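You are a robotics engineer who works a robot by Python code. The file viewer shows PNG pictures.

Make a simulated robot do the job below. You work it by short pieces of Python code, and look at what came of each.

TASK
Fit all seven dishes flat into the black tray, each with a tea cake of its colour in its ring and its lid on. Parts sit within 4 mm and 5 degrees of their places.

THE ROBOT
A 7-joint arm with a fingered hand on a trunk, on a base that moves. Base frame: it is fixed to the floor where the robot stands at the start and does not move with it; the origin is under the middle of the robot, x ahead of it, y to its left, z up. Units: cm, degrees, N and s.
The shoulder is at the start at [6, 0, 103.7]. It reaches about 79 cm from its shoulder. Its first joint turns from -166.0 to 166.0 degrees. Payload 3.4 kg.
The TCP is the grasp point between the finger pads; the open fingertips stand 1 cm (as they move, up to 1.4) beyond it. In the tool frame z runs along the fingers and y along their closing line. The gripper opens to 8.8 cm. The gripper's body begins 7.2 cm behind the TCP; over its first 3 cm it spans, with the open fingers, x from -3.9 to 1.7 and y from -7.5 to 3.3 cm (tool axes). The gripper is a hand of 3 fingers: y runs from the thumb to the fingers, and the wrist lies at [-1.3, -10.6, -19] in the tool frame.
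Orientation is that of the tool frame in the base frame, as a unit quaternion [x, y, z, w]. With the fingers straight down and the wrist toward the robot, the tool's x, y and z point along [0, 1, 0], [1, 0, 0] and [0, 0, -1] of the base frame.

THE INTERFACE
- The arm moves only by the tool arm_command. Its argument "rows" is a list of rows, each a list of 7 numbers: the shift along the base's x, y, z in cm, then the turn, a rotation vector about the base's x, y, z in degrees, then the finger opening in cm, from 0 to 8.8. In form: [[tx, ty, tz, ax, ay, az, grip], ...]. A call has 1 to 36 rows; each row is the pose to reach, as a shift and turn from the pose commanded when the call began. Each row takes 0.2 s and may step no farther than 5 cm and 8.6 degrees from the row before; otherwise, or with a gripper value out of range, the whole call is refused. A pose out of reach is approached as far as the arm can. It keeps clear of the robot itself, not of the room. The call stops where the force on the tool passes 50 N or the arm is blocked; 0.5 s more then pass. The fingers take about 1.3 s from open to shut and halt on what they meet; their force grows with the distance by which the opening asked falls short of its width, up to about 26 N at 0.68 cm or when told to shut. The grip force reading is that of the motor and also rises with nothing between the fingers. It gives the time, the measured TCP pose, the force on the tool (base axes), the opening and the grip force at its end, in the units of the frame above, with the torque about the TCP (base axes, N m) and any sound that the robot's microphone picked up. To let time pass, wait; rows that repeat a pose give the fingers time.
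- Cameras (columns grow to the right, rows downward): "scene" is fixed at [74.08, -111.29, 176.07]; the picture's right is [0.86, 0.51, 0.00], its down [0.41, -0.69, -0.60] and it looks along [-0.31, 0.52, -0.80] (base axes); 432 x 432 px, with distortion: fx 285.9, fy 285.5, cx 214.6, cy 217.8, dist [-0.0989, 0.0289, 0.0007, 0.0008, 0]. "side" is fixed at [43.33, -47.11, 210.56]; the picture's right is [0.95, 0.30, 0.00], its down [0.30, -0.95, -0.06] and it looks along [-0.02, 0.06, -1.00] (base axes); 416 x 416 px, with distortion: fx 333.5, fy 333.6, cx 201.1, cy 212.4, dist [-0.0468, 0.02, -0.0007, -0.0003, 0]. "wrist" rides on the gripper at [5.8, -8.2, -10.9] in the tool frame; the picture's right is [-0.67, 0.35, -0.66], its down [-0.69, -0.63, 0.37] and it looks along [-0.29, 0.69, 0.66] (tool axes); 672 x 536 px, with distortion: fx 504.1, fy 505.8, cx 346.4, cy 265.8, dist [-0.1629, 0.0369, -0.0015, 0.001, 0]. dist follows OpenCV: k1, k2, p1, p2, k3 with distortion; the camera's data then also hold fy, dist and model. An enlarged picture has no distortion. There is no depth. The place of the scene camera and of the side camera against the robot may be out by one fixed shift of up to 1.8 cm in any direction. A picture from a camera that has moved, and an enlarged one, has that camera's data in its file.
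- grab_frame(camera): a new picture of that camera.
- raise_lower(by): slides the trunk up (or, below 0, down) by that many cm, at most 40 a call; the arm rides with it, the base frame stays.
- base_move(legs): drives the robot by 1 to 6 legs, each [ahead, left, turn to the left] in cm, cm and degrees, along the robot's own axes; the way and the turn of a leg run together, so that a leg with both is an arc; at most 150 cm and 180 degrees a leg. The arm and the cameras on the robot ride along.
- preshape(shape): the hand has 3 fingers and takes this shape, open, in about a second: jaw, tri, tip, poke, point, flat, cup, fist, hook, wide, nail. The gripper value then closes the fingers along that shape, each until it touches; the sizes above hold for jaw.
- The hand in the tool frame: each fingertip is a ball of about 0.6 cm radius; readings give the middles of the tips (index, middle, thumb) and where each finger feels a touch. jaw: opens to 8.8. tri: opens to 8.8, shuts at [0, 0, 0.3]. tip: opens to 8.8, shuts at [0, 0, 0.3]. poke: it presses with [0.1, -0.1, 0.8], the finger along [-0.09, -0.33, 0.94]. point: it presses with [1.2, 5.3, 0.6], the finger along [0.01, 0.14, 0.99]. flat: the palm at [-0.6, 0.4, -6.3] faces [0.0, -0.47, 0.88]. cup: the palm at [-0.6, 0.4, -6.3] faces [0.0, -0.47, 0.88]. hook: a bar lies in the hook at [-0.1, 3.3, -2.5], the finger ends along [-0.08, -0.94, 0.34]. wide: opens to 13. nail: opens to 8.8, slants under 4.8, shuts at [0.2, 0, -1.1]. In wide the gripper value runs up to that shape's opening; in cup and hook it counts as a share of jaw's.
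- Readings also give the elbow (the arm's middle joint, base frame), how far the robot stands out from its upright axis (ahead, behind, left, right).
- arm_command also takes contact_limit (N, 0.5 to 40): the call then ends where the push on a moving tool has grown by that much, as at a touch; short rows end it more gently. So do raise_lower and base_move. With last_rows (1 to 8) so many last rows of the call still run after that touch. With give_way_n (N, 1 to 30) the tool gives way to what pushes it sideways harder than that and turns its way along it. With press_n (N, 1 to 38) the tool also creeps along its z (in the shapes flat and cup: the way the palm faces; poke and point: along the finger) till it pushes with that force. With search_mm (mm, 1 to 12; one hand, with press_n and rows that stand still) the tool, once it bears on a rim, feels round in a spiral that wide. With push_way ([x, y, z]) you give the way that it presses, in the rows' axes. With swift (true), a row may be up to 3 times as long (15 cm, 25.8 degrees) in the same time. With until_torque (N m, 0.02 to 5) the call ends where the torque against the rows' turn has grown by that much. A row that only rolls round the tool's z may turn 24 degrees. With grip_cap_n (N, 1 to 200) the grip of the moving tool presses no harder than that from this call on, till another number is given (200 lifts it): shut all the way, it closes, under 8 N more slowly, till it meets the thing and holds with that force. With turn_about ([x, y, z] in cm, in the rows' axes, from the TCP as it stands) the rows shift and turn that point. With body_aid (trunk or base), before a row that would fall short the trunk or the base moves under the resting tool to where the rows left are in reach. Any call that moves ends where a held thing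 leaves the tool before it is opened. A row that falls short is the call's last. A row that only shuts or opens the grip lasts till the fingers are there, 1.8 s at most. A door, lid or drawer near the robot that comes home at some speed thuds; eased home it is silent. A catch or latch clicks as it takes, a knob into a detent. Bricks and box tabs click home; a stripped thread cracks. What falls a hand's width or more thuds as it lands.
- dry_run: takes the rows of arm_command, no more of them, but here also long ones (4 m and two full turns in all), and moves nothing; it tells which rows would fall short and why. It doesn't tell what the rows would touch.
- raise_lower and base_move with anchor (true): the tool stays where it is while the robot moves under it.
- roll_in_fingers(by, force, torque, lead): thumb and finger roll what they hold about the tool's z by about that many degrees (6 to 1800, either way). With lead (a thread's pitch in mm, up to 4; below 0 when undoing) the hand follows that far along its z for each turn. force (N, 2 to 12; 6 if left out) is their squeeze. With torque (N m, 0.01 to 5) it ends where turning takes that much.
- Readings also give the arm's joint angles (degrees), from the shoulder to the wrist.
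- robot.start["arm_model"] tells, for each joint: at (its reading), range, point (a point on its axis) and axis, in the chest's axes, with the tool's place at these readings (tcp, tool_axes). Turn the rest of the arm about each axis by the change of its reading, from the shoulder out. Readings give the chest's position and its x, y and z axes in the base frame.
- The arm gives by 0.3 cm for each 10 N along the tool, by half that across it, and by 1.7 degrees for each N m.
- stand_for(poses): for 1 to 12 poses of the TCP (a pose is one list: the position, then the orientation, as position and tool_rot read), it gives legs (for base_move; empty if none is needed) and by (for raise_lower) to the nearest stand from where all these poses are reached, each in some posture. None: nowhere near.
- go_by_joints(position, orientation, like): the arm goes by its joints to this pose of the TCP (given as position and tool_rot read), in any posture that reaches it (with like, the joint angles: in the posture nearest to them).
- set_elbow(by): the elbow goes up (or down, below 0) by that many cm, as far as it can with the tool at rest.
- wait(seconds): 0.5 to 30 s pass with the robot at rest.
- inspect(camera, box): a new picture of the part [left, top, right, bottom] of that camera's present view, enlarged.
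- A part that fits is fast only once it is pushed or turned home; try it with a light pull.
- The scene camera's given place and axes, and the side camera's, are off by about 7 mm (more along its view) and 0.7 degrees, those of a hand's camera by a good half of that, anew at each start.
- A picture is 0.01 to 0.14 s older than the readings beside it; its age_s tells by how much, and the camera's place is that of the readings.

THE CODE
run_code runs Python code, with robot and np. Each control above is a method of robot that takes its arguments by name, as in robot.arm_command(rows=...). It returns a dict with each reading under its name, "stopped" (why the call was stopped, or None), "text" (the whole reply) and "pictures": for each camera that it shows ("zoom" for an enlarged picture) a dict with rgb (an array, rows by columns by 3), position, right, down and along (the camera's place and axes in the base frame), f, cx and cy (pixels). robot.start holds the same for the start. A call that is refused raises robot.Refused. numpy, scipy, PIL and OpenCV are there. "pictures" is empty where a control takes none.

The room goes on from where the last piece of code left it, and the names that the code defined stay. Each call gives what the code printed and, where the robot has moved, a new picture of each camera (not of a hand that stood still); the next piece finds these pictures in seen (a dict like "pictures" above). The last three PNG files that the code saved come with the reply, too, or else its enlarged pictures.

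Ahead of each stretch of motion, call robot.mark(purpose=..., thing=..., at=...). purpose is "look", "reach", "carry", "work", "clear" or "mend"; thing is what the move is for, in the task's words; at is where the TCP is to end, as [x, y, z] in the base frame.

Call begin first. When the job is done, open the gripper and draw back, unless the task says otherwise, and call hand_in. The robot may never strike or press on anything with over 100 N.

Request:
begin()

```text
The code runs in /workdir/runs/start0.
t: 0.0
position: [1.98, -34.63, 106.86]
tool_rot: [0.707, 0.707, 0.001, 0.0]
force: [0.3, 0.3, 0.1]
ft_torque: [0.0, 0.0, -0.02]
grip_width: 8.76
grasp_force: 0.1
shape: jaw
fingertips: [[0.59, 4.85, 0.17], [-0.97, 5.0, 0.35], [0.04, -4.96, 0.14]]
joint angles: [-5.7, -30.7, -96.9, 92.2, 6.5, 85.2, -92.6]
elbow: [-7.17, -4.45, 126.04]
trunk travel left (down, up): [-51.0, 8.0]
robot x, y, heading: [0.08, 0.32, 0.2]
stands out: [24.5, 24.5, 23.7, 39.6]
chest position: [-0.09, 0.01, 103.76]
chest axes: [[1.0, 0.0, 0.0013], [0.0, 1.0, 0.0], [-0.0013, 0.0, 1.0]]
at 0 s; pictures: scene, wrist, side
```

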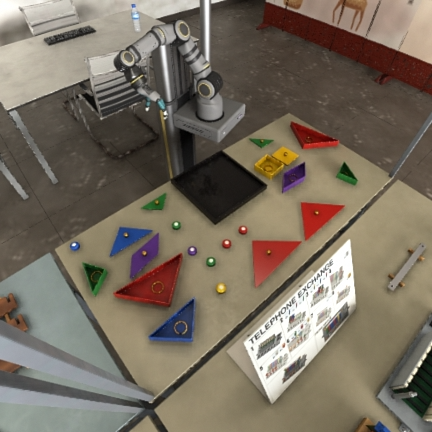

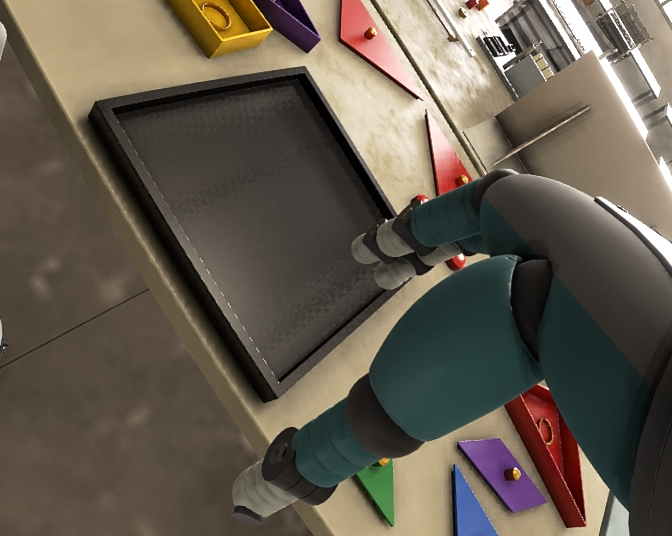

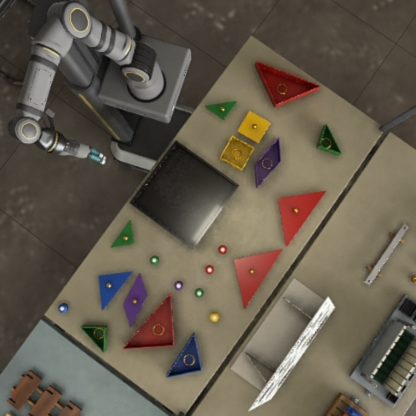

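```python
import numpy as np, cv2, json, os
from PIL import Image
print(robot.start.keys())
for k,v in robot.start.items():
    if k!='pictures': print(k,v)
for c,p in robot.start['pictures'].items():
    print(c,{k:v for k,v in p.items() if k!='rgb'})
r=robot.inspect(camera='side',box=[40,20,360,400])
print(r['text'])
p=r['pictures']['zoom']; print({k:v for k,v in p.items() if k!='rgb'}, p['rgb'].shape)
print(os.listdir('.'))
```

```text
dict_keys(['stopped', 'text', 't', 'position', 'tool_rot', 'force', 'ft_torque', 'grip_width', 'grasp_force', 'shape', 'fingertips', 'joint angles', 'elbow', 'trunk travel left (down, up)', 'robot x, y, heading', 'stands out', 'chest position', 'chest axes', 'pictures', 'arm_model'])
stopped None
text t: 0.0
position: [1.98, -34.63, 106.86]
tool_rot: [0.707, 0.707, 0.001, 0.0]
force: [0.3, 0.3, 0.1]
ft_torque: [0.0, 0.0, -0.02]
grip_width: 8.76
grasp_force: 0.1
shape: jaw
fingertips: [[0.59, 4.85, 0.17], [-0.97, 5.0, 0.35], [0.04, -4.96, 0.14]]
joint angles: [-5.7, -30.7, -96.9, 92.2, 6.5, 85.2, -92.6]
elbow: [-7.17, -4.45, 126.04]
trunk travel left (down, up): [-51.0, 8.0]
robot x, y, heading: [0.08, 0.32, 0.2]
stands out: [24.5, 24.5, 23.7, 39.6]
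chest position: [-0.09, 0.01, 103.76]
chest axes: [[1.0, 0.0, 0.0013], [0.0, 1.0, 0.0], [-0.0013, 0.0, 1.0]]
t 0.0
position [1.98, -34.63, 106.86]
tool_rot [0.707, 0.707, 0.001, 0.0]
force [0.3, 0.3, 0.1]
ft_torque [0.0, 0.0, -0.02]
grip_width 8.76
grasp_force 0.1
shape jaw
fingertips [[0.59, 4.85, 0.17], [-0.97, 5.0, 0.35], [0.04, -4.96, 0.14]]
joint angles [-5.7, -30.7, -96.9, 92.2, 6.5, 85.2, -92.6]
elbow [-7.17, -4.45, 126.04]
trunk travel left (down, up) [-51.0, 8.0]
robot x, y, heading [0.08, 0.32, 0.2]
stands out [24.5, 24.5, 23.7, 39.6]
chest position [-0.09, 0.01, 103.76]
chest axes [[1.0, 0.0, 0.0013], [0.0, 1.0, 0.0], [-0.0013, 0.0, 1.0]]
arm_model {'at': [-5.66, -30.72, -96.9, 92.22, 6.5, 85.15, -92.6], 'range': [[-164.0, 164.0], [-84.0, 118.0], [-147.0, 147.0], [2.0, 147.0], [-164.0, 164.0], [-115.0, 115.0], [-172.0, 172.0]], 'point': [[6.11, 0.0, -15.32], [6.13, 0.0, 0.03], [2.17, -0.4, 6.75], [-7.09, -4.73, 22.22], [-8.68, -14.93, 24.21], [-8.37, -35.96, 22.21], [-4.16, -35.96, 16.62]], 'axis': [[-0.0013, 0.0, -1.0], [-0.0987, 0.9951, 0.0001], [-0.5073, -0.0504, 0.8603], [0.8618, -0.0353, 0.5061], [0.0148, -0.9954, -0.0947], [0.7988, -0.0452, 0.5999], [0.6005, 0.0001, -0.7996]], 'slides': [False, False, False, False, False, False, False], 'tcp': [2.19, -34.69, 3.22], 'tool_axes': [[-0.0002, 1.0, 0.0], [1.0, 0.0002, -0.0016], [-0.0016, 0.0, -1.0]]}
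scene {'position': array([  74.08, -111.29,  176.07]), 'right': array([0.8615, 0.5078, 0.    ]), 'down': array([ 0.4053, -0.6876, -0.6025]), 'along': array([-0.3059,  0.519 , -0.7981]), 'f': 285.9, 'cx': 214.6, 'cy': 217.8, 'fy': 285.5, 'dist': array([-0.0989,  0.0289,  0.0007,  0.0008,  0.    ]), 'model': 'radial', 'age_s': 0.035}
wrist {'position': array([ -6.38, -28.83, 117.7 ]), 'right': array([ 0.3476, -0.6698,  0.6561]), 'down': array([-0.6289, -0.6855, -0.3667]), 'along': array([ 0.6955, -0.2851, -0.6595]), 'f': 504.1, 'cx': 346.4, 'cy': 265.8, 'fy': 505.8, 'dist': array([-0.1629,  0.0369, -0.0015,  0.001 ,  0.    ]), 'model': 'radial', 'age_s': 0.033}
side {'position': array([ 43.33, -47.11, 210.56]), 'right': array([0.9529, 0.3034, 0.    ]), 'down': array([ 0.3028, -0.9511, -0.0608]), 'along': array([-0.0184,  0.0579, -0.9982]), 'f': 333.5, 'cx': 201.1, 'cy': 212.4, 'fy': 333.6, 'dist': array([-0.0468,  0.02  , -0.0007, -0.0003,  0.    ]), 'model': 'radial', 'age_s': 0.029}
1.07 times; it has an f, cx and cy of its own
{'position': array([ 43.33, -47.11, 210.56]), 'right': array([0.9529, 0.3034, 0.    ]), 'down': array([ 0.3028, -0.9511, -0.0608]), 'along': array([-0.0184,  0.0579, -0.9982]), 'f': 357.7, 'cx': 209.0, 'cy': 210.2, 'age_s': 0.029} (416, 416, 3)
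['now.json', '.link', '.new', '.mark', '.shown', 'printed.txt', 'pics']
at 0 s; pictures: 002_zoom.png
```

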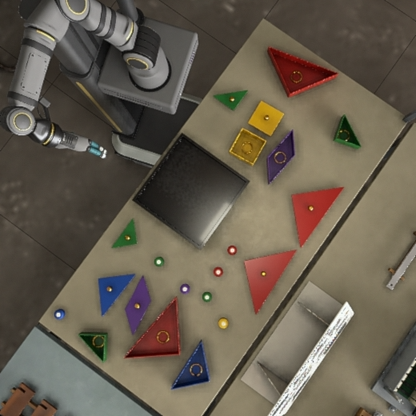

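```python
Z={}
def zoom(cam,box,name=None,scale=2):
    r=robot.inspect(camera=cam,box=list(box))
    p=r['pictures']['zoom']
    if name:
        Z[name]=p
        im=Image.fromarray(p['rgb']); im=im.resize((im.width*scale,im.height*scale),Image.BICUBIC); im.save(name+'.png')
    return p
zoom('side',[195,50,355,210],'sA')
zoom('side',[120,130,250,260],'sB')
zoom('side',[50,215,230,395],'sC')
```

```text
at 0 s; pictures: sA.png, sB.png, sC.png
```

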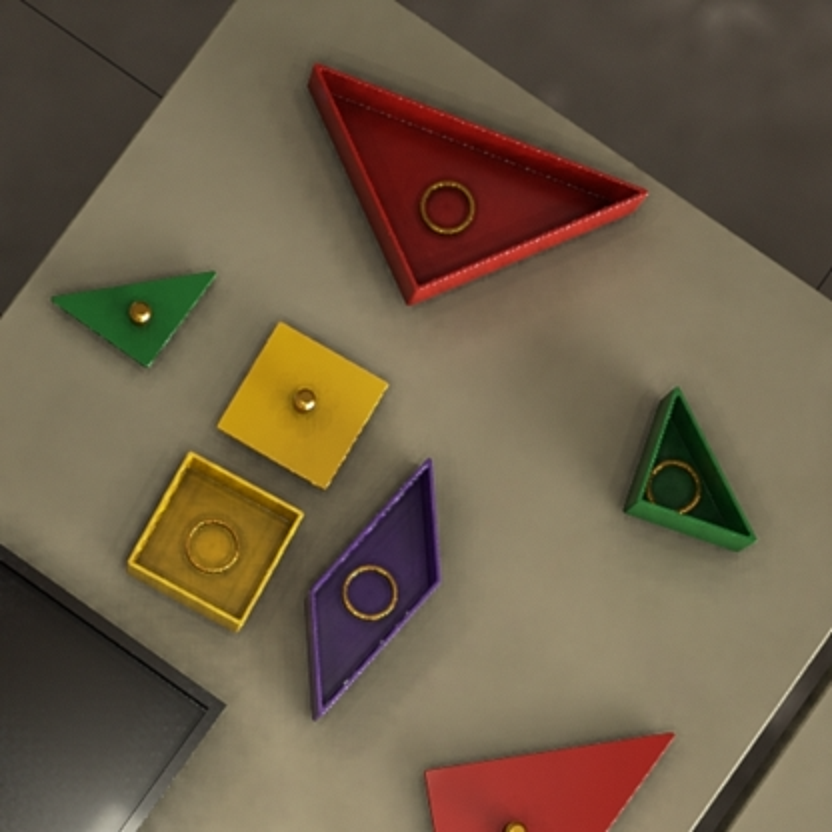

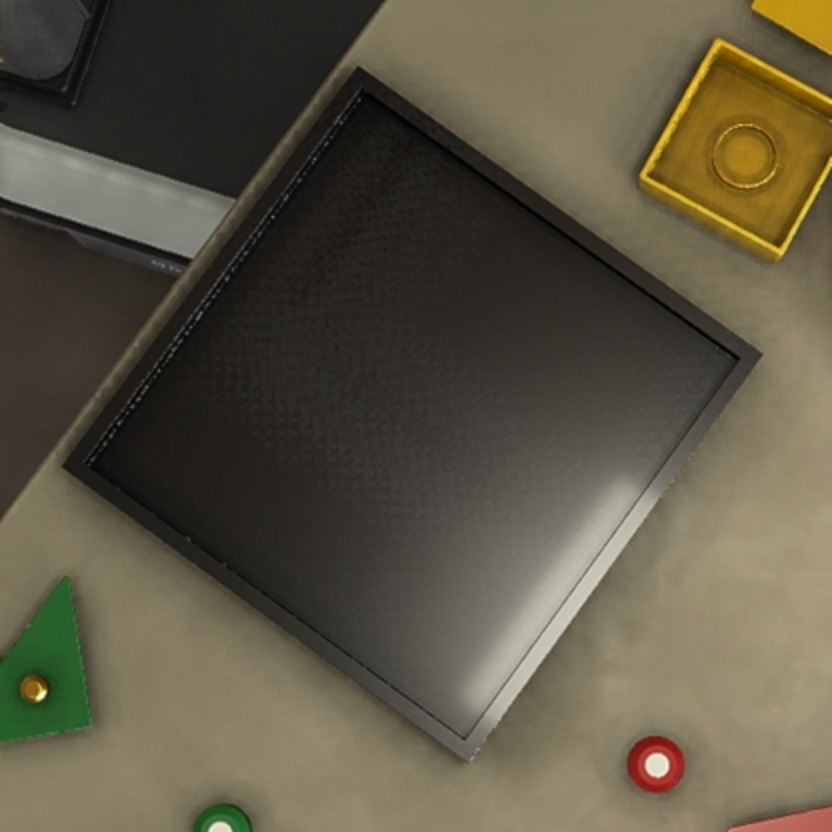

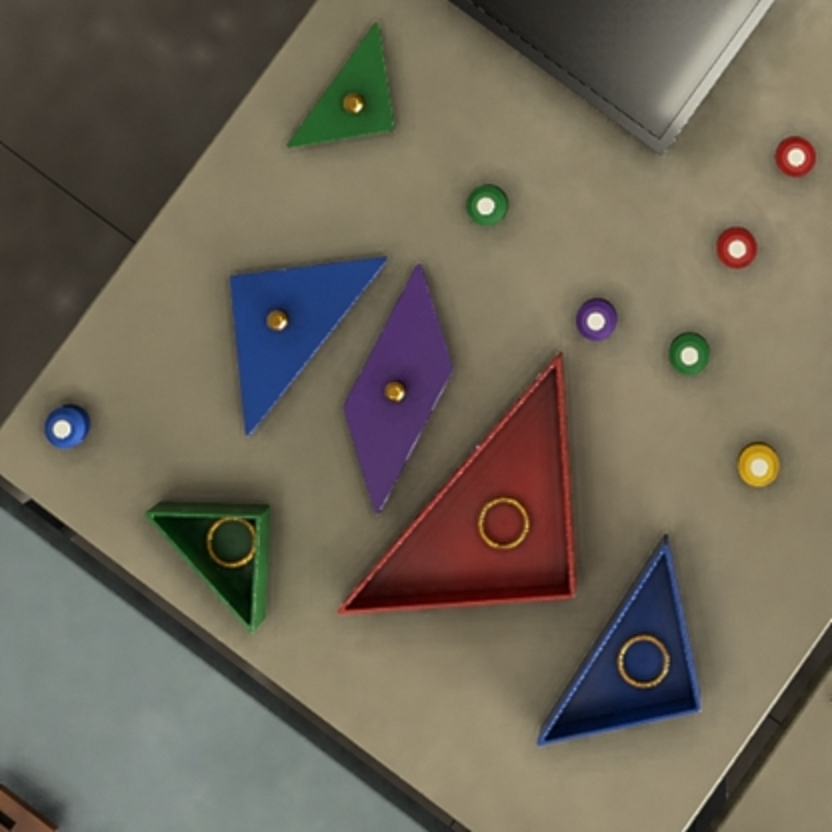

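```python
zoom('scene',[240,100,370,230],'cA')
zoom('scene',[160,140,290,270],'cB')
zoom('scene',[60,190,230,360],'cC')
```

```text
at 0 s; pictures: cA.png, cB.png, cC.png
```

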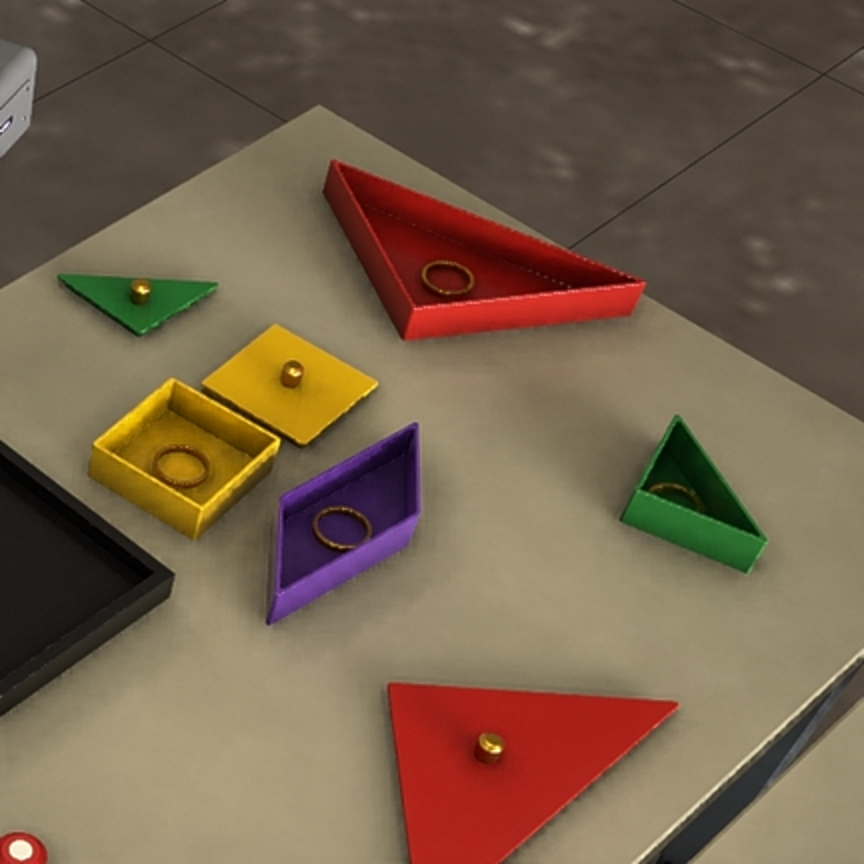

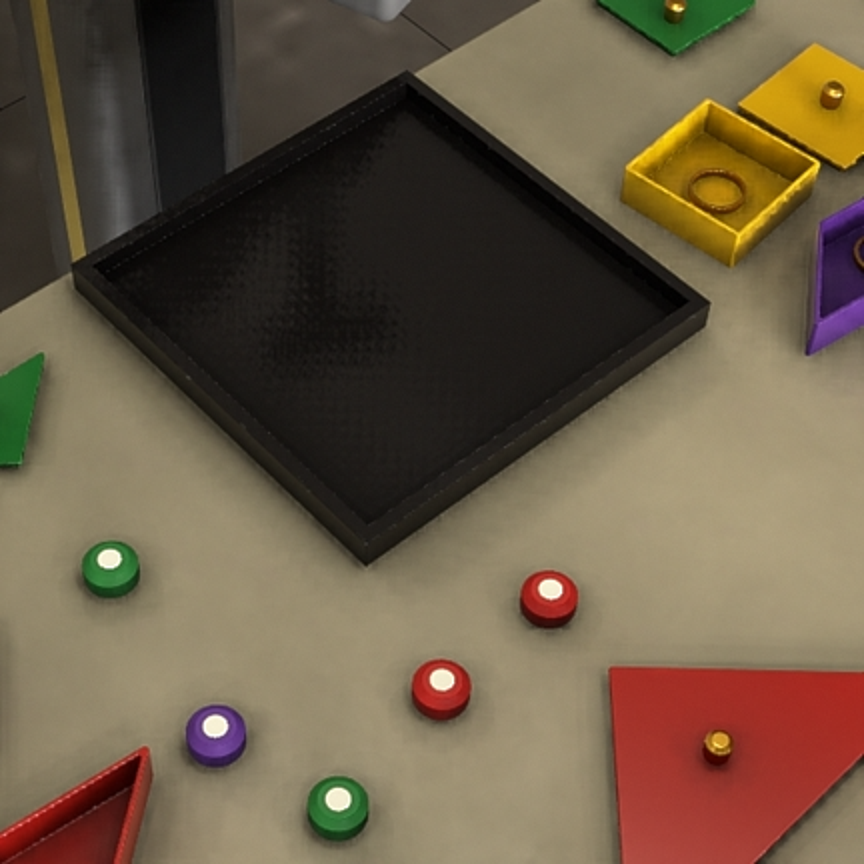

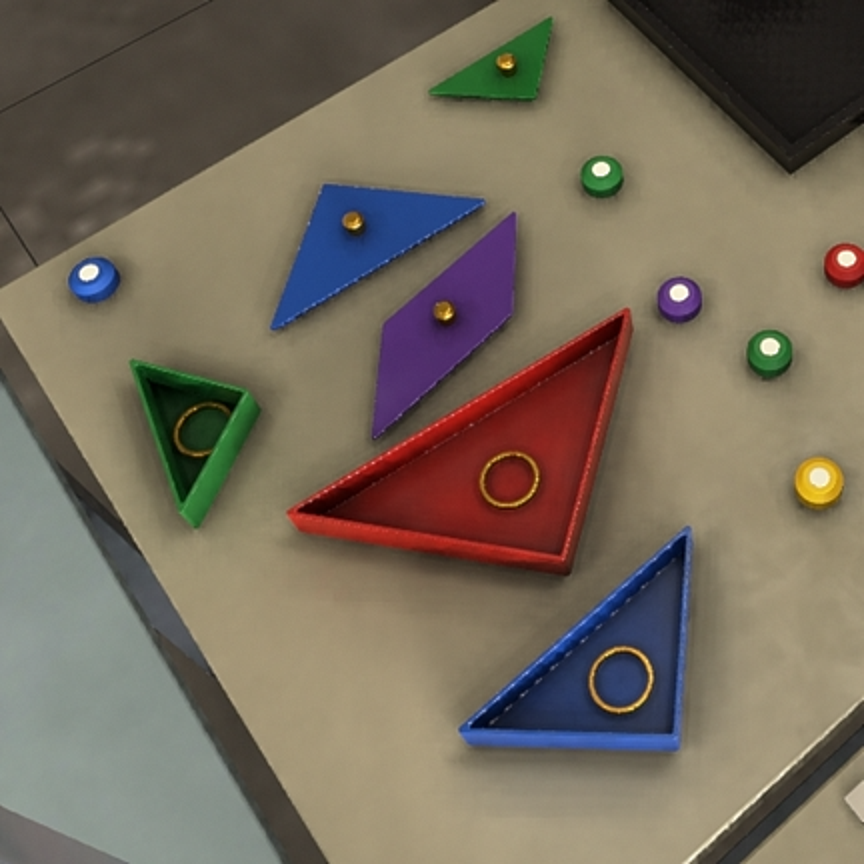

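```python
from scipy.spatial.transform import Rotation as Rot
from scipy.optimize import least_squares
np.set_printoptions(precision=2,suppress=True,linewidth=150)
def camR(p): return np.array([p['right'],p['down'],p['along']],float)
def normxy(p,uv):
    uv=np.atleast_2d(np.array(uv,float))
    fy=p.get('fy',p['f'])
    if 'dist' in p and p['dist'] is not None:
        K=np.array([[p['f'],0,p['cx']],[0,fy,p['cy']],[0,0,1.]])
        return cv2.undistortPointsIter(uv.reshape(-1,1,2),K,np.array(p['dist'],float),None,None,(3,50,1e-9)).reshape(-1,2)
    return np.c_[(uv[:,0]-p['cx'])/p['f'],(uv[:,1]-p['cy'])/fy]
def ray(p,uv,scale=1):
    uv=(np.array(uv,float)+0.5)/scale-0.5
    n=normxy(p,uv)[0]
    d=camR(p).T@np.r_[n,1]
    return np.array(p['position'],float),d/np.linalg.norm(d)
def tri(rays):
    A=np.zeros((3,3));b=np.zeros(3)
    for o,d in rays:
        M=np.eye(3)-np.outer(d,d);A+=M;b+=M@o
    X=np.linalg.solve(A,b)
    return X,[np.linalg.norm(np.cross(X-o,d)) for o,d in rays]
pairs={
'tray1':('sB',(360,67),'cB',(407,71)),'tray2':('sB',(763,353),'cB',(710,302)),'tray3':('sB',(470,763),'cB',(367,540)),'tray4':('sB',(63,466),'cB',(72,264)),
'cakeR1':('sC',(796,157),'cB',(550,589)),'cakeR2':('sC',(737,248),'cB',(442,680)),'cakeP':('sC',(596,321),'cB',(215,726)),'cakeG1':('sC',(486,205),'cB',(109,559)),'cakeG2':('sC',(689,356),'cB',(338,799)),
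'cakeY':('sC',(759,467),'cC',(819,478)),'cakeB':('sC',(62,428),'cC',(89,272)),
'RdA1':('sA',(316,65),'cA',(333,160)),'RdA2':('sA',(648,193),'cA',(646,283)),'RdA3':('sA',(415,290),'cA',(412,309)),'RdA3b':('sA',(410,304),'cA',(405,339)),
'RdC1':('sC',(561,351),'cC',(630,309)),'RdC2':('sC',(574,598),'cC',(567,560)),'RdC3':('sC',(338,613),'cC',(287,513)),
'Bd1':('sC',(667,534),'cC',(690,526)),'Bd2':('sC',(701,711),'cC',(680,738)),'Bd3':('sC',(538,745),'cC',(459,731)),
'Bl1':('sC',(231,276),'cC',(323,184)),'Bl2':('sC',(386,257),'cC',(485,200)),'Bl3':('sC',(247,436),'cC',(271,329)),
'Yl1':('sA',(281,322),'cA',(275,324)),'Yl2':('sA',(389,383),'cA',(378,381)),'Yl3':('sA',(326,488),'cA',(303,443)),'Yl4':('sA',(218,426),'cA',(202,384)),
'ringR':('sC',(503,523),'cC',(509,480)),'ringB':('sC',(643,661),'cC',(621,680)),'ringRA':('sA',(447,207),'cA',(447,277)),
'knobY':('sA',(305,398),'cA',(293,368)),'knobB':('sC',(275,321),'cC',(351,219)),
}
P={}
for k,(a,ua,b,ub) in pairs.items():
    X,e=tri([ray(Z[a],ua,2),ray(Z[b],ub,2)]);P[k]=X
    print(k,X,np.array(e))
for a,b in [('tray1','tray2'),('tray2','tray3'),('tray3','tray4'),('tray4','tray1'),('RdA1','RdA2'),('RdC1','RdC3'),('RdC1','RdC2'),('Yl1','Yl2')]:
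    print(a,b,np.linalg.norm(P[a]-P[b]))
```

```text
tray1 [ 23.3  -17.44  88.06] [0.74 0.74]
tray2 [ 50.94 -26.08  86.78] [0.63 0.63]
tray3 [ 41.69 -54.21  86.98] [0.84 0.84]
tray4 [ 13.91 -45.09  87.69] [0.91 0.91]
cakeR1 [ 52.19 -50.98  85.6 ] [0.76 0.76]
cakeR2 [ 49.77 -59.6   85.42] [0.81 0.81]
cakeP [ 40.51 -68.8   85.73] [0.9 0.9]
cakeG1 [ 29.02 -62.58  86.09] [0.93 0.93]
cakeG2 [ 48.65 -69.16  85.51] [0.84 0.84]
cakeY [ 56.8  -76.03  85.07] [0.88 0.88]
cakeB [  1.92 -90.2   86.73] [1.12 1.12]
RdA1 [43.33 20.81 88.99] [0.3 0.3]
RdA2 [69.61 19.64 87.81] [0.21 0.21]
RdA3 [55.22  7.31 87.94] [0.34 0.34]
RdA3b [55.42  7.42 85.08] [0.38 0.38]
RdC1 [ 38.43 -71.98  86.18] [1.04 1.04]
RdC2 [ 45.66 -90.05  86.79] [0.84 0.84]
RdC3 [ 27.98 -96.94  87.23] [0.99 0.99]
Bd1 [ 51.15 -83.48  85.32] [1.03 1.03]
Bd2 [ 58.06 -95.47  86.42] [0.85 0.85]
Bd3 [  46.38 -101.96   86.78] [0.97 0.97]
Bl1 [ 10.71 -74.68  85.58] [1.12 1.12]
Bl2 [ 22.42 -69.26  85.22] [0.94 0.94]
Bl3 [ 16.14 -86.57  85.38] [1.04 1.04]
Yl1 [46.47  2.68 86.15] [0.49 0.49]
Yl2 [55.55  0.86 85.77] [0.45 0.45]
Yl3 [53.3  -8.15 85.59] [0.57 0.57]
Yl4 [44.32 -6.14 85.74] [0.52 0.52]
ringR [ 38.24 -86.93  84.67] [0.96 0.96]
ringB [ 52.54 -94.03  84.27] [0.94 0.94]
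ringRA [55.85 14.9  86.16] [0.33 0.33]
knobY [49.84 -2.61 87.08] [0.45 0.45]
knobB [ 15.69 -76.67  86.93] [1.03 1.03]
tray1 tray2 28.99098791333997
tray2 tray3 29.614166248467495
tray3 tray4 29.250297730759147
tray4 tray1 29.19502875972783
RdA1 RdA2 26.336296530218892
RdC1 RdC3 27.089653801316675
RdC1 RdC2 19.479914548583267
Yl1 Yl2 9.266422598685155
at 0 s; pictures: none, as the robot has not moved
```

```python
zoom('wrist',[160,0,340,100],'wA',1)
zoom('wrist',[340,400,600,536],'wB',1)
zoom('wrist',[320,150,520,310],'wC',1)
```

```text
at 0 s; pictures: wA.png, wB.png, wC.png
```

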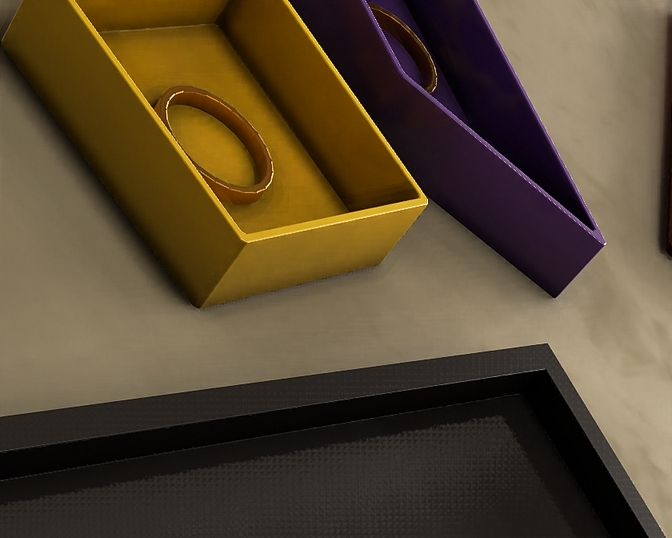

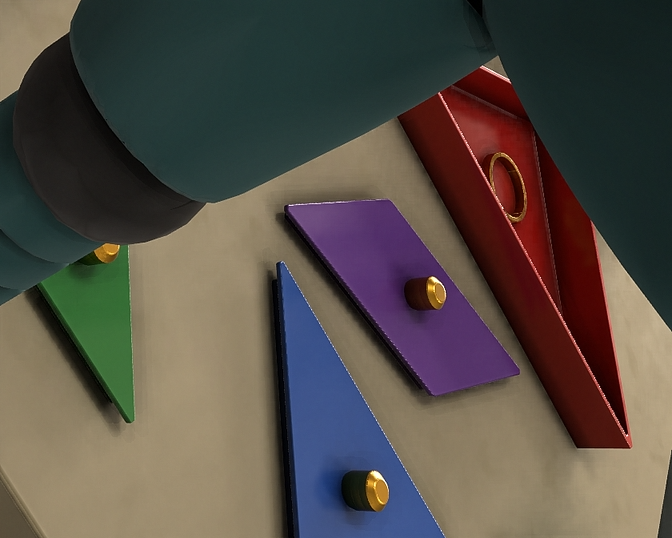

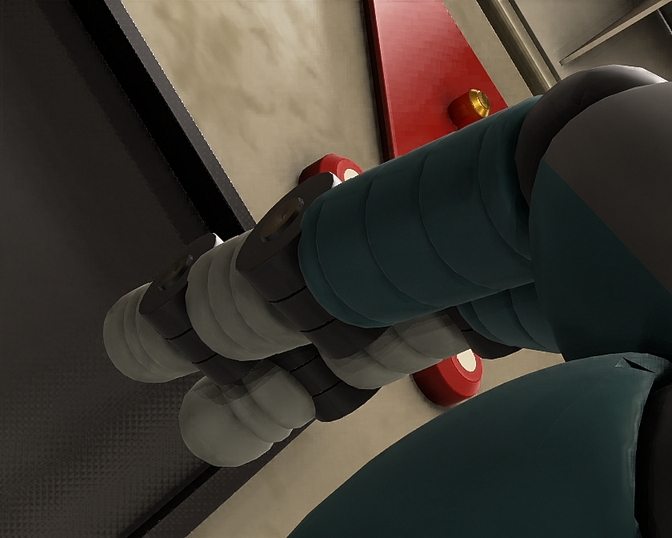

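```python
zoom('scene',[110,55,182,127],'cH')
zoom('side',[45,115,115,185],'sH')
zoom('scene',[245,130,317,202],'cY')
```

```text
at 0 s; pictures: cH.png, sH.png, cY.png
```

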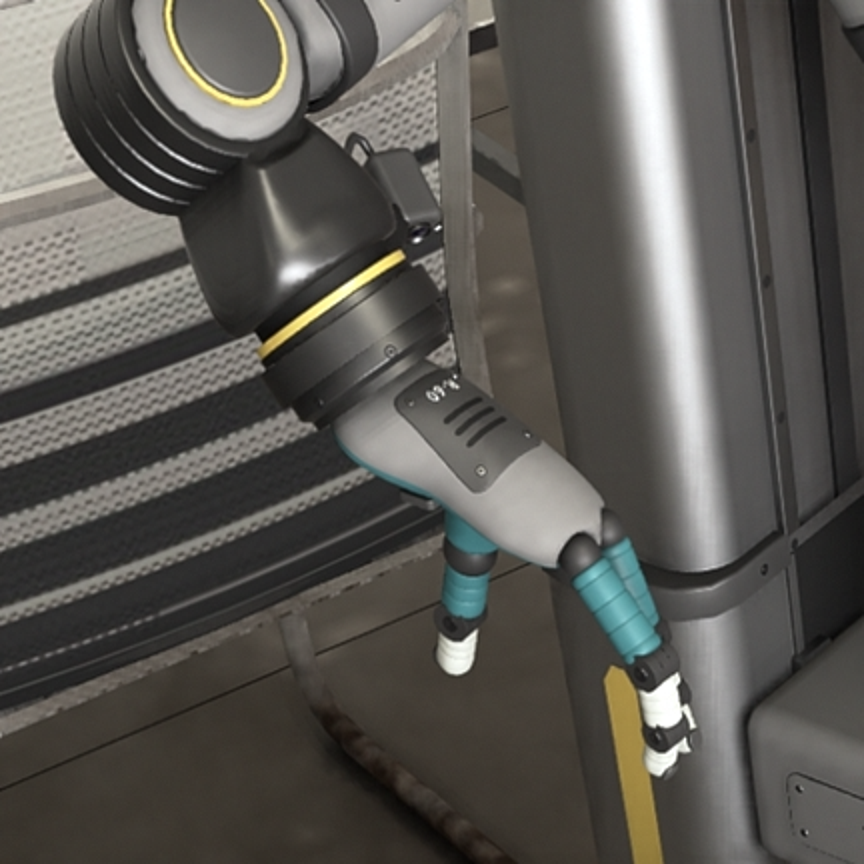

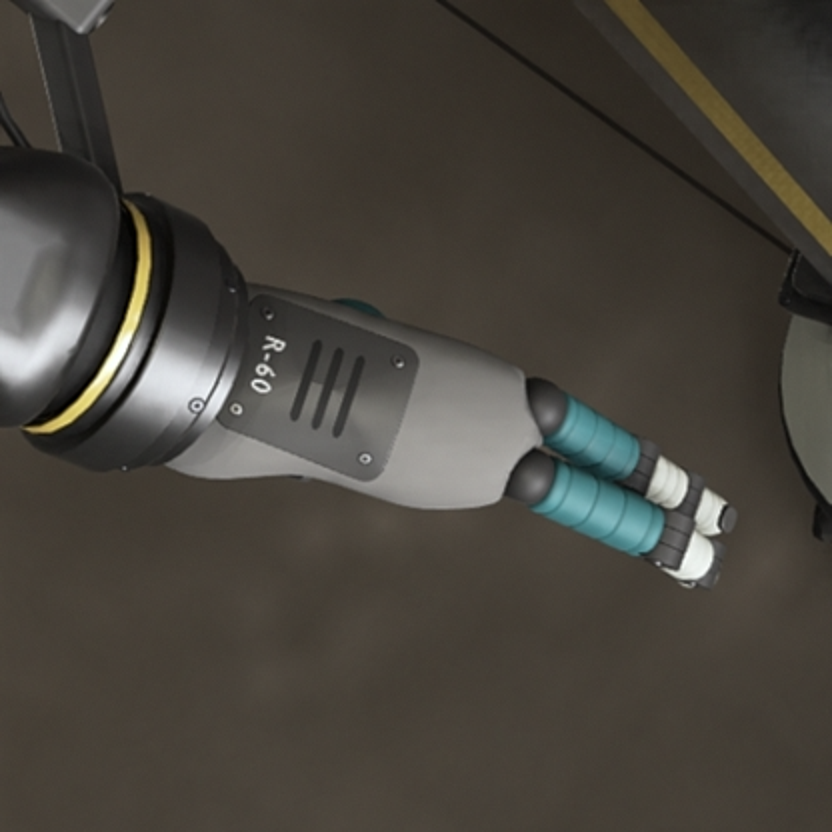

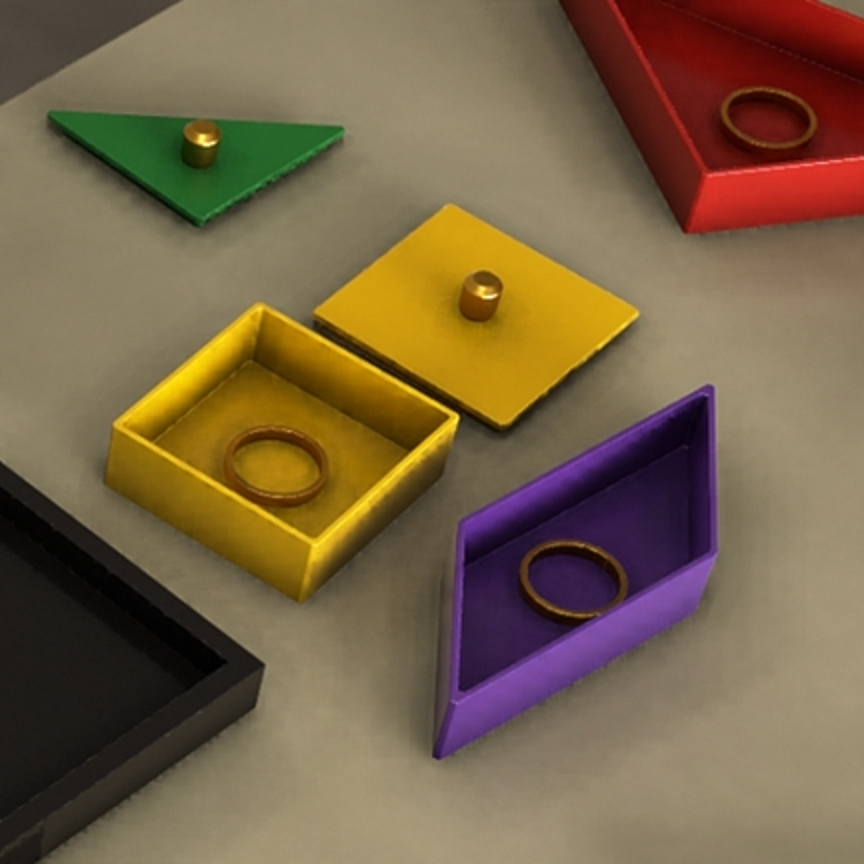

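```python
lib=r'''
import numpy as np, cv2, pickle
from PIL import Image
from scipy.spatial.transform import Rotation as Rot
from scipy.optimize import least_squares
from scipy.ndimage import map_coordinates, gaussian_filter
S2=np.sqrt(2)
def R2(a):
    a=np.radians(a);return np.array([[np.cos(a),-np.sin(a)],[np.sin(a),np.cos(a)]])
def Rz(a): return Rot.from_euler('z',a,degrees=True).as_matrix()
def campose(p,G):
    # corrected world->cam rotation and place
    R=np.array([p['right'],p['down'],p['along']],float)
    U,_,Vt=np.linalg.svd(R);R=U@Vt
    c=np.array([G[p['cam']+'_'+k] for k in ['rx','ry','rz','tx','ty','tz']])
    o=np.array(p['position'],float)+R.T@c[3:]
    R=Rot.from_rotvec(np.radians(c[:3])).as_matrix()@R
    return R,o
def proj(p,X,G,pose=None):
    R,o=pose if pose is not None else campose(p,G)
    Y=(np.atleast_2d(X)-o)@R.T
    x=Y[:,0]/Y[:,2];y=Y[:,1]/Y[:,2]
    if p.get('dist') is not None:
        k1,k2,p1,p2,k3=p['dist'];r2=x*x+y*y;s=1+k1*r2+k2*r2*r2+k3*r2**3
        x,y=x*s+2*p1*x*y+p2*(r2+2*x*x),y*s+p1*(r2+2*y*y)+2*p2*x*y
    return np.c_[p['f']*x+p['cx'],p.get('fy',p['f'])*y+p['cy']]
def cray(p,uv,G,scale=1):
    uv=(np.array(uv,float)+0.5)/scale-0.5
    R,o=campose(p,G);d=R.T@np.r_[normxy(p,uv)[0],1];return o,d/np.linalg.norm(d)
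def onz(p,uv,z,G,scale=1):
    o,d=cray(p,uv,G,scale);return o+d*(z-o[2])/d[2]
def lines(kind,a,b=None):
    # outward normal angles and distances, CCW
    if kind in 'LMS': return [-90,45,135],[a,a,a]
    if kind in 'QT': return [-90,0,90,180],[a,a,a,a]
    if kind=='P': return [-90,-45,90,135],[a,b,a,b]
def poly(kind,a,b=None,inset=0):
    an,d=lines(kind,a,b);n=np.array([[np.cos(np.radians(t)),np.sin(np.radians(t))] for t in an]);d=np.array(d)-inset
    return np.array([np.linalg.solve(n[[i-1,i]],d[[i-1,i]]) for i in range(len(an))])  # vertex i starts edge i
'''
open('lib1.py','w').write(lib);exec(lib)
for k,p in Z.items(): p['cam']={'s':'side','c':'scene','w':'wrist'}[k[0]]
W0=dict(robot.start['pictures']['wrist']);W0['cam']='wrist';Z['w0']=W0
G={}
for c in ['side','scene','wrist']:
    for k in ['rx','ry','rz','tx','ty','tz']: G[c+'_'+k]=0.
# point observations: name -> list of (pic,uv,scale), and height class
obs={}
for k,(a,ua,b,ub) in pairs.items(): obs[k]=[(a,ua,2),(b,ub,2)]
obs['tray1'].append(('w0',(95,101),1));obs['tray2'].append(('wA',(548,344),1));obs['tray4'].append(('w0',(279,397),1))
obs['Yd1']=[('sB',(720,39),2),('cY',(261,301),2)]
obs['Yd3']=[('sB',(782,246),2),('cY',(314,541),2),('wA',(428,201),1)]
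obs['Yd4']=[('sB',(641,175),2),('cY',(112,424),2),('wA',(245,242),1)]
obs['Yd3b']=[('cY',(302,602),2),('wA',(379,266),1)]
obs['Yd4b']=[('cY',(104,481),2),('wA',(200,308),1)]
obs['Pd3']=[('sA',(316,714),2),('cY',(452,700),2),('wA',(607,244),1)]
obs['Pd3b']=[('cY',(436,760),2),('wA',(555,298),1)]
obs['Bl2'].append(('wB',(282,261),1));obs['RdC3'].append(('wB',(632,448),1))
obs['Pl1']=[('sC',(420,264),2),('cC',(515,211),2),('wB',(287,205),1)]
obs['Pl3']=[('sC',(379,513),2),('cC',(373,438),2),('wB',(521,374),1)]
obs['Gl3']=[('sC',(287,147),2),('cC',(429,93),2),('wB',(135,422),1)]
obs['knobB'].append(('wB',(380,491),1))
def cls(k):
    if k.startswith('tray'):return 'hT'
    if k.startswith('cake'):return 'hC'
    if k.startswith('ring'):return 'hR'
    if k.startswith('knob'):return 'hK'
    if k.endswith('b'):return None
    return 'hL' if k[1]=='l' else 'hD'
hs=['z0','hT','hC','hR','hK','hL','hD'];ck=list(G.keys());names=list(obs)
x0=np.r_[np.zeros(18),[84,2,1.8,.8,2.4,.8,3.2],np.concatenate([tri([ray(Z[a],u,s) for a,u,s in obs[k]])[0][:2] for k in names])]
def res(x):
    g=dict(zip(ck,x[:18]));h=dict(zip(hs,x[18:25]));r=[]
    for i,k in enumerate(names):
        X=np.r_[x[25+2*i:27+2*i],h['z0']+(h[cls(k)] if cls(k) else 0)]
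        for a,u,s in obs[k]:
            p=Z[a];d=np.linalg.norm(X-p['position'])
            r+=list((proj(p,X,g)[0]-((np.array(u)+.5)/s-.5))*d/p['f']/0.1)
    sg=np.r_[[.5]*3,1.2,1.2,1.5,[.5]*3,1.2,1.2,1.5,[.3]*3,.3,.3,.4]
    return np.r_[r,x[:18]/sg]
s=least_squares(res,x0,loss='soft_l1');G.update(dict(zip(ck,s.x[:18])));G.update(dict(zip(hs,s.x[18:25])))
print({k:round(v,2) for k,v in G.items()},np.std(s.fun))
C=np.linalg.inv(s.jac.T@s.jac);print(np.sqrt(np.diag(C))[:27])
for i,k in enumerate(names):print(k,s.x[25+2*i:27+2*i],end='; ')
```

```text
{'side_rx': np.float64(-0.42), 'side_ry': np.float64(0.06), 'side_rz': np.float64(-0.16), 'side_tx': np.float64(0.39), 'side_ty': np.float64(1.51), 'side_tz': np.float64(1.31), 'scene_rx': np.float64(0.94), 'scene_ry': np.float64(-0.46), 'scene_rz': np.float64(0.52), 'scene_tx': np.float64(0.7), 'scene_ty': np.float64(1.7), 'scene_tz': np.float64(1.88), 'wrist_rx': np.float64(0.11), 'wrist_ry': np.float64(0.15), 'wrist_rz': np.float64(0.0), 'wrist_tx': np.float64(0.04), 'wrist_ty': np.float64(-0.03), 'wrist_tz': np.float64(-0.48), 'z0': np.float64(78.97), 'hT': np.float64(2.62), 'hC': np.float64(1.94), 'hR': np.float64(0.95), 'hK': np.float64(2.45), 'hL': np.float64(0.9), 'hD': np.float64(3.23)} 0.8382362746071476
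[0.22 0.26 0.26 0.81 0.78 1.49 0.16 0.19 0.22 0.69 1.08 1.67 0.2  0.19 0.17 0.3  0.3  0.7  0.8  0.11 0.13 0.15 0.14 0.1  0.1  0.65 0.46]
tray1 [ 23.5  -16.08]; tray2 [ 52.21 -25.56]; tray3 [ 42.7  -54.35]; tray4 [ 13.98 -44.8 ]; cakeR1 [ 53.48 -51.16]; cakeR2 [ 51.03 -59.96]; cakeP [ 41.54 -69.28]; cakeG1 [ 29.75 -62.9 ]; cakeG2 [ 49.86 -69.66]; cakeY [ 58.16 -76.66]; cakeB [  1.7  -91.12]; RdA1 [44.2  23.84]; RdA2 [71.38 21.75]; RdA3 [56.57  9.07]; RdA3b [56.79  9.39]; RdC1 [ 39.6  -72.66]; RdC2 [ 46.75 -90.89]; RdC3 [ 28.63 -97.92]; Bd1 [ 52.57 -84.41]; Bd2 [ 59.38 -96.35]; Bd3 [  47.46 -102.98]; Bl1 [ 10.82 -75.22]; Bl2 [ 22.97 -69.7 ]; Bl3 [ 16.43 -87.38]; Yl1 [47.54  4.59]; Yl2 [56.92  2.5 ]; Yl3 [54.61 -6.91]; Yl4 [45.36 -4.77]; ringR [ 39.21 -87.72]; ringB [ 53.8 -94.9]; ringRA [57.23 17.25]; knobY [51.04 -1.22]; knobB [ 16.01 -77.25]; Yd1 [44.01 -8.02]; Yd3 [ 51.4  -19.35]; Yd4 [ 41.93 -17.55]; Yd3b [ 51.47 -19.47]; Yd4b [ 42.02 -17.56]; Pd3 [ 59.05 -24.26]; Pd3b [ 59.17 -24.21]; Pl1 [ 25.8  -69.33]; Pl3 [ 28.86 -90.19]; Gl3 [ 11.97 -63.45];
at 0 s; pictures: none, as the robot has not moved
```

```python
# initial object poses from hand-picked corners (side enlargements)
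zoom('side',[225,180,335,290],'sD');Z['sD']['cam']='side'
def init_tri(pic,apex,a,b,h,sc=2):
    A,B,Cc=[onz(Z[pic],u,G['z0']+h,G,sc)[:2] for u in (apex,a,b)]
    m=(B+Cc)/2;v=A-m;c=m+(S2-1)*v
    return [c[0],c[1],np.degrees(np.arctan2(v[1],v[0]))-90]
def init_quad(pic,pts,h,sc=2):
    V=np.array([onz(Z[pic],u,G['z0']+h,G,sc)[:2] for u in pts]);c=V.mean(0);v=V[1]-V[0]
    return [c[0],c[1],np.degrees(np.arctan2(v[1],v[0]))]
S0=dict(robot.start['pictures']['side']);S0['cam']='side';Z['s0']=S0
C0=dict(robot.start['pictures']['scene']);C0['cam']='scene';Z['c0']=C0
OB={}
def addobj(n,typ,kind,pose):
    OB[n]=(typ,kind)
    for k,v in zip('xya',pose):G[n+'_'+k]=float(v)
addobj('dR1','dish','L',init_tri('sA',(415,290),(316,65),(648,193),3.2))
addobj('dR2','dish','L',init_tri('sC',(574,598),(561,351),(338,613),3.2))
addobj('dB','dish','M',init_tri('sC',(701,711),(667,534),(538,745),3.2))
addobj('dG1','dish','S',init_tri('sA',(633,503),(678,387),(757,541),3.2))
addobj('dG2','dish','S',init_tri('sC',(262,513),(146,515),(251,633),3.2))
addobj('dY','dish','Q',init_quad('sA',[(130,557),(241,621),(304,512),(191,452)],3.2))
addobj('dP','dish','P',init_quad('sA',[(430,458),(310,594),(316,714),(440,580)],3.2))
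addobj('lG1','lid','S',init_tri('sA',(149,367),(52,299),(216,271),.9))
addobj('lG2','lid','S',init_tri('sC',(396,130),(377,22),(287,147),.9))
addobj('lB','lid','M',init_tri('sC',(231,276),(386,257),(247,436),.9))
addobj('lY','lid','Q',init_quad('sA',[(218,426),(326,488),(389,383),(281,322)],.9))
addobj('lP','lid','P',init_quad('sC',[(420,264),(344,408),(379,513),(453,369)],.9))
addobj('lR1','lid','L',init_tri('s0',(277,198.5),(325.5,191),(286,246),.9,1))
addobj('lR2','lid','L',init_tri('s0',(233.5,259.5),(282,249),(244,308),.9,1))
addobj('tray','tray','T',init_quad('sB',[(63,466),(470,763),(763,353),(360,67)],2.6))
G.update(aL=5.7,aM=4.0,aS=2.75,aQ=4.8,aP=3.35,bP=4.8,aT=15.1,lidgrow=0.,tL=.4,wT=1.0)
CAKE={'kR1':(53.48,-51.16),'kR2':(51.03,-59.96),'kP':(41.54,-69.28),'kG1':(29.75,-62.9),'kG2':(49.86,-69.66),'kY':(58.16,-76.66),'kB':(1.7,-91.12)}
for k,v in CAKE.items(): G[k+'_x'],G[k+'_y']=v
lib2=r'''
def outline(n,G,inset=0):
    typ,kind=OB[n]
    V=poly(kind,G['a'+kind],G.get('b'+kind),inset-(G['lidgrow'] if typ=='lid' else 0))
    return V@R2(G[n+'_a']).T+[G[n+'_x'],G[n+'_y']]
def zr(n,G):
    typ=OB[n][0];z=G['z0']+G.get(n+'_z',0)
    if typ=='dish':return z,z+G['hD']
    if typ=='tray':return z,z+G['hT']
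    return z+G['hL']-G['tL'],z+G['hL']
def edge3(n,i,lev,G):
    V=outline(n,G,G['wT'] if lev==2 else (G.get('wD',.3) if lev==3 else 0));z=zr(n,G)[min(lev,1)]
    return np.r_[V[i],z],np.r_[V[(i+1)%len(V)],z]
def zoomat(cam,X,rad,name=None,G_=None,minpx=None,base=None):
    g=G_ or G
    if base is None:
        base={'side':Z['s0'],'scene':Z['c0']}[cam]
    H,W=base['rgb'].shape[:2]
    c=proj(base,np.array(X,float),g)[0];d=(np.array(X)-base['position'])@np.array(base['along'])
    h=max(rad*base['f']/d,(minpx or H/6)/2);w=h*W/H
    c=np.clip(c,[w,h],[W-w,H-h])
    p=robot.inspect(camera=cam,box=[int(round(v)) for v in (c[0]-w,c[1]-h,c[0]+w,c[1]+h)])['pictures']['zoom'];p['cam']=cam
    if name:Z[name]=p
    return p
def draw(p,objs=None,G_=None,scale=2,name=None,pts=None,extra=None):
    g=G_ or G
    im=cv2.resize(np.ascontiguousarray(p['rgb']),None,fx=scale,fy=scale,interpolation=cv2.INTER_CUBIC)
    R,o=campose(p,g)
    def pl(A,B,col):
        X=A+np.linspace(0,1,8)[:,None]*(B-A)
        Y=(X-o)@R.T
        if (Y[:,2]<2).any() or (np.abs(Y[:,:2]/Y[:,2:])>1.3).any():return
        u=(proj(p,X,g)+.5)*scale-.5
        cv2.polylines(im,[np.round(u*16).astype(np.int32)],False,col,1,cv2.LINE_AA,4)
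    for n in (OB if objs is None else objs):
        V=outline(n,g)
        for i in range(len(V)):
            A,B=edge3(n,i,1,g);pl(A,B,(0,255,255))
            e=B-A;nn=np.array([e[1],-e[0],0])
            if (o-A)@nn>0: pl(*edge3(n,i,0,g),(255,0,255))
            if OB[n][0]=='tray':pl(*edge3(n,i,2,g),(0,255,255))
    for A,B,col in (extra or []):pl(np.array(A,float),np.array(B,float),col)
    if pts is not None:
        for u in pts: cv2.circle(im,tuple(int(v) for v in np.round(((np.array(u)+.5)*scale-.5)*16)),24,(255,255,255),-1,cv2.LINE_AA,4)
    if name:Image.fromarray(im).save(name+'.png')
    return im
def find_edge(p,A,B,g,win,seg=8,trim=.08,thr=6):
    img=p.get('_f')
    if img is None: img=p['_f']=gaussian_filter(p['rgb'].astype(float),(.6,.6,0))
    H,W=img.shape[:2];R,o=campose(p,g)
    if min((A-o)@R[2],(B-o)@R[2])<3:return []
    Y=(np.array([A,B])-o)@R.T
    if (np.abs(Y[:,:2]/Y[:,2:])>1.5).any():return []
    a,b=proj(p,np.array([A,B]),g);L=np.linalg.norm(b-a);n=int(min(max(L*(1-2*trim)/seg,1),24));out=[]
    ss=np.arange(-win-2,win+2.01,.25)
    for t in trim+(1-2*trim)*(np.arange(n)+.5)/n:
        u0,u1=proj(p,np.array([A+t*(B-A),A+(t+.01)*(B-A)]),g);d=(u1-u0)/np.linalg.norm(u1-u0);nn=np.array([-d[1],d[0]])
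        Q=u0+ss[:,None,None]*nn+np.linspace(-seg/2,seg/2,7)[None,:,None]*d
        if Q[...,0].min()<1 or Q[...,1].min()<1 or Q[...,0].max()>W-2 or Q[...,1].max()>H-2:continue
        pr=np.stack([map_coordinates(img[...,c],[Q[...,1],Q[...,0]],order=1).mean(1) for c in range(3)],1)
        gr=np.linalg.norm(pr[8:]-pr[:-8],axis=1)/2;s2=ss[4:-4]
        j=np.argmax(gr)
        if j<3 or j>len(gr)-4 or gr[j]<thr:continue
        w=np.clip(gr[max(j-6,0):j+7]-.6*gr[j],0,None);s=(w*s2[max(j-6,0):j+7]).sum()/w.sum()
        out.append((u0+s*nn,pr[max(j+4-12,0)],pr[min(j+4+12,len(pr)-1)]))
    return out
def sat(c): return (c.max()-c.min())/(c.max()+8)
def collect(pic,objs,g,wincm):
    p=Z[pic];R,o=campose(p,g);E=[]
    for n in objs:
        V=outline(n,g);typ=OB[n][0]
        for i in range(len(V)):
            A,B=edge3(n,i,1,g);e=B-A;nn=np.array([e[1],-e[0],0]);front=(o-A)@nn>0
            lev=0 if front else 1
            A,B=edge3(n,i,lev,g);d=np.linalg.norm((A+B)/2-o);win=max(2,wincm*p['f']/d)
            F=find_edge(p,A,B,g,win,thr=4)
            U=[]
            for u,c0,c1 in F:
                s0,s1=sat(c0),sat(c1)
                if typ=='tray':
                    if c1.mean()>1.6*c0.mean() and .1<s1<.4 or c0.mean()>1.6*c1.mean() and .1<s0<.4:U.append(u)
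                elif max(s0,s1)>.38 and min(s0,s1)<.4 and (c0 if s0<s1 else c1).mean()>45:U.append(u)
            if len(U)>=2:E.append(dict(pic=pic,n=n,i=i,lev=lev,U=np.array(U),N=normxy(p,np.array(U))))
    return E
def eres(E,g,cache=None):
    cache={} if cache is None else cache;out=[]
    for e in E:
        if e['pic'] not in cache:cache[e['pic']]=campose(Z[e['pic']],g)
        R,o=cache[e['pic']];key=(e['n'],e['i'],e['lev'])
        if key not in cache:cache[key]=edge3(*key,g)
        A,B=cache[key];a=R@(A-o);b=R@(B-o);l=np.cross(a,b);l/=np.hypot(l[0],l[1])
        out.append((e['N']@l[:2]+l[2])*(a[2]+b[2])/2)
    return out
'''
open('lib2.py','w').write(lib2);exec(lib2)
rad={'L':15.5,'M':12,'S':9,'Q':9,'P':13,'T':24}
for n,(typ,kind) in OB.items():
    V=outline(n,G);c=(V.max(0)+V.min(0))/2
    for cam in ['side','scene']:
        zoomat(cam,np.r_[c,G['z0']+1],rad[kind],cam[:2]+'_'+n)
for j,v in enumerate(outline('tray',G)):
    for cam in ['side','scene']: zoomat(cam,np.r_[v*.65+.35*np.array([G['tray_x'],G['tray_y']]),G['z0']+1],10,cam[:2]+'_tray%d'%j)
for nm,box in dict(w1=[70,40,330,250],w2=[150,200,410,410],w3=[320,0,490,200],w4=[250,40,430,240]).items():
    p=robot.inspect(camera='wrist',box=box)['pictures']['zoom'];p['cam']='wrist';Z[nm]=p
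draw(Z['s0'],name='o1',scale=2);draw(Z['w0'],name='o2',scale=1);draw(Z['si_lR1'],name='o3')
```

```text
at 0 s; pictures: o1.png, o2.png, o3.png
```

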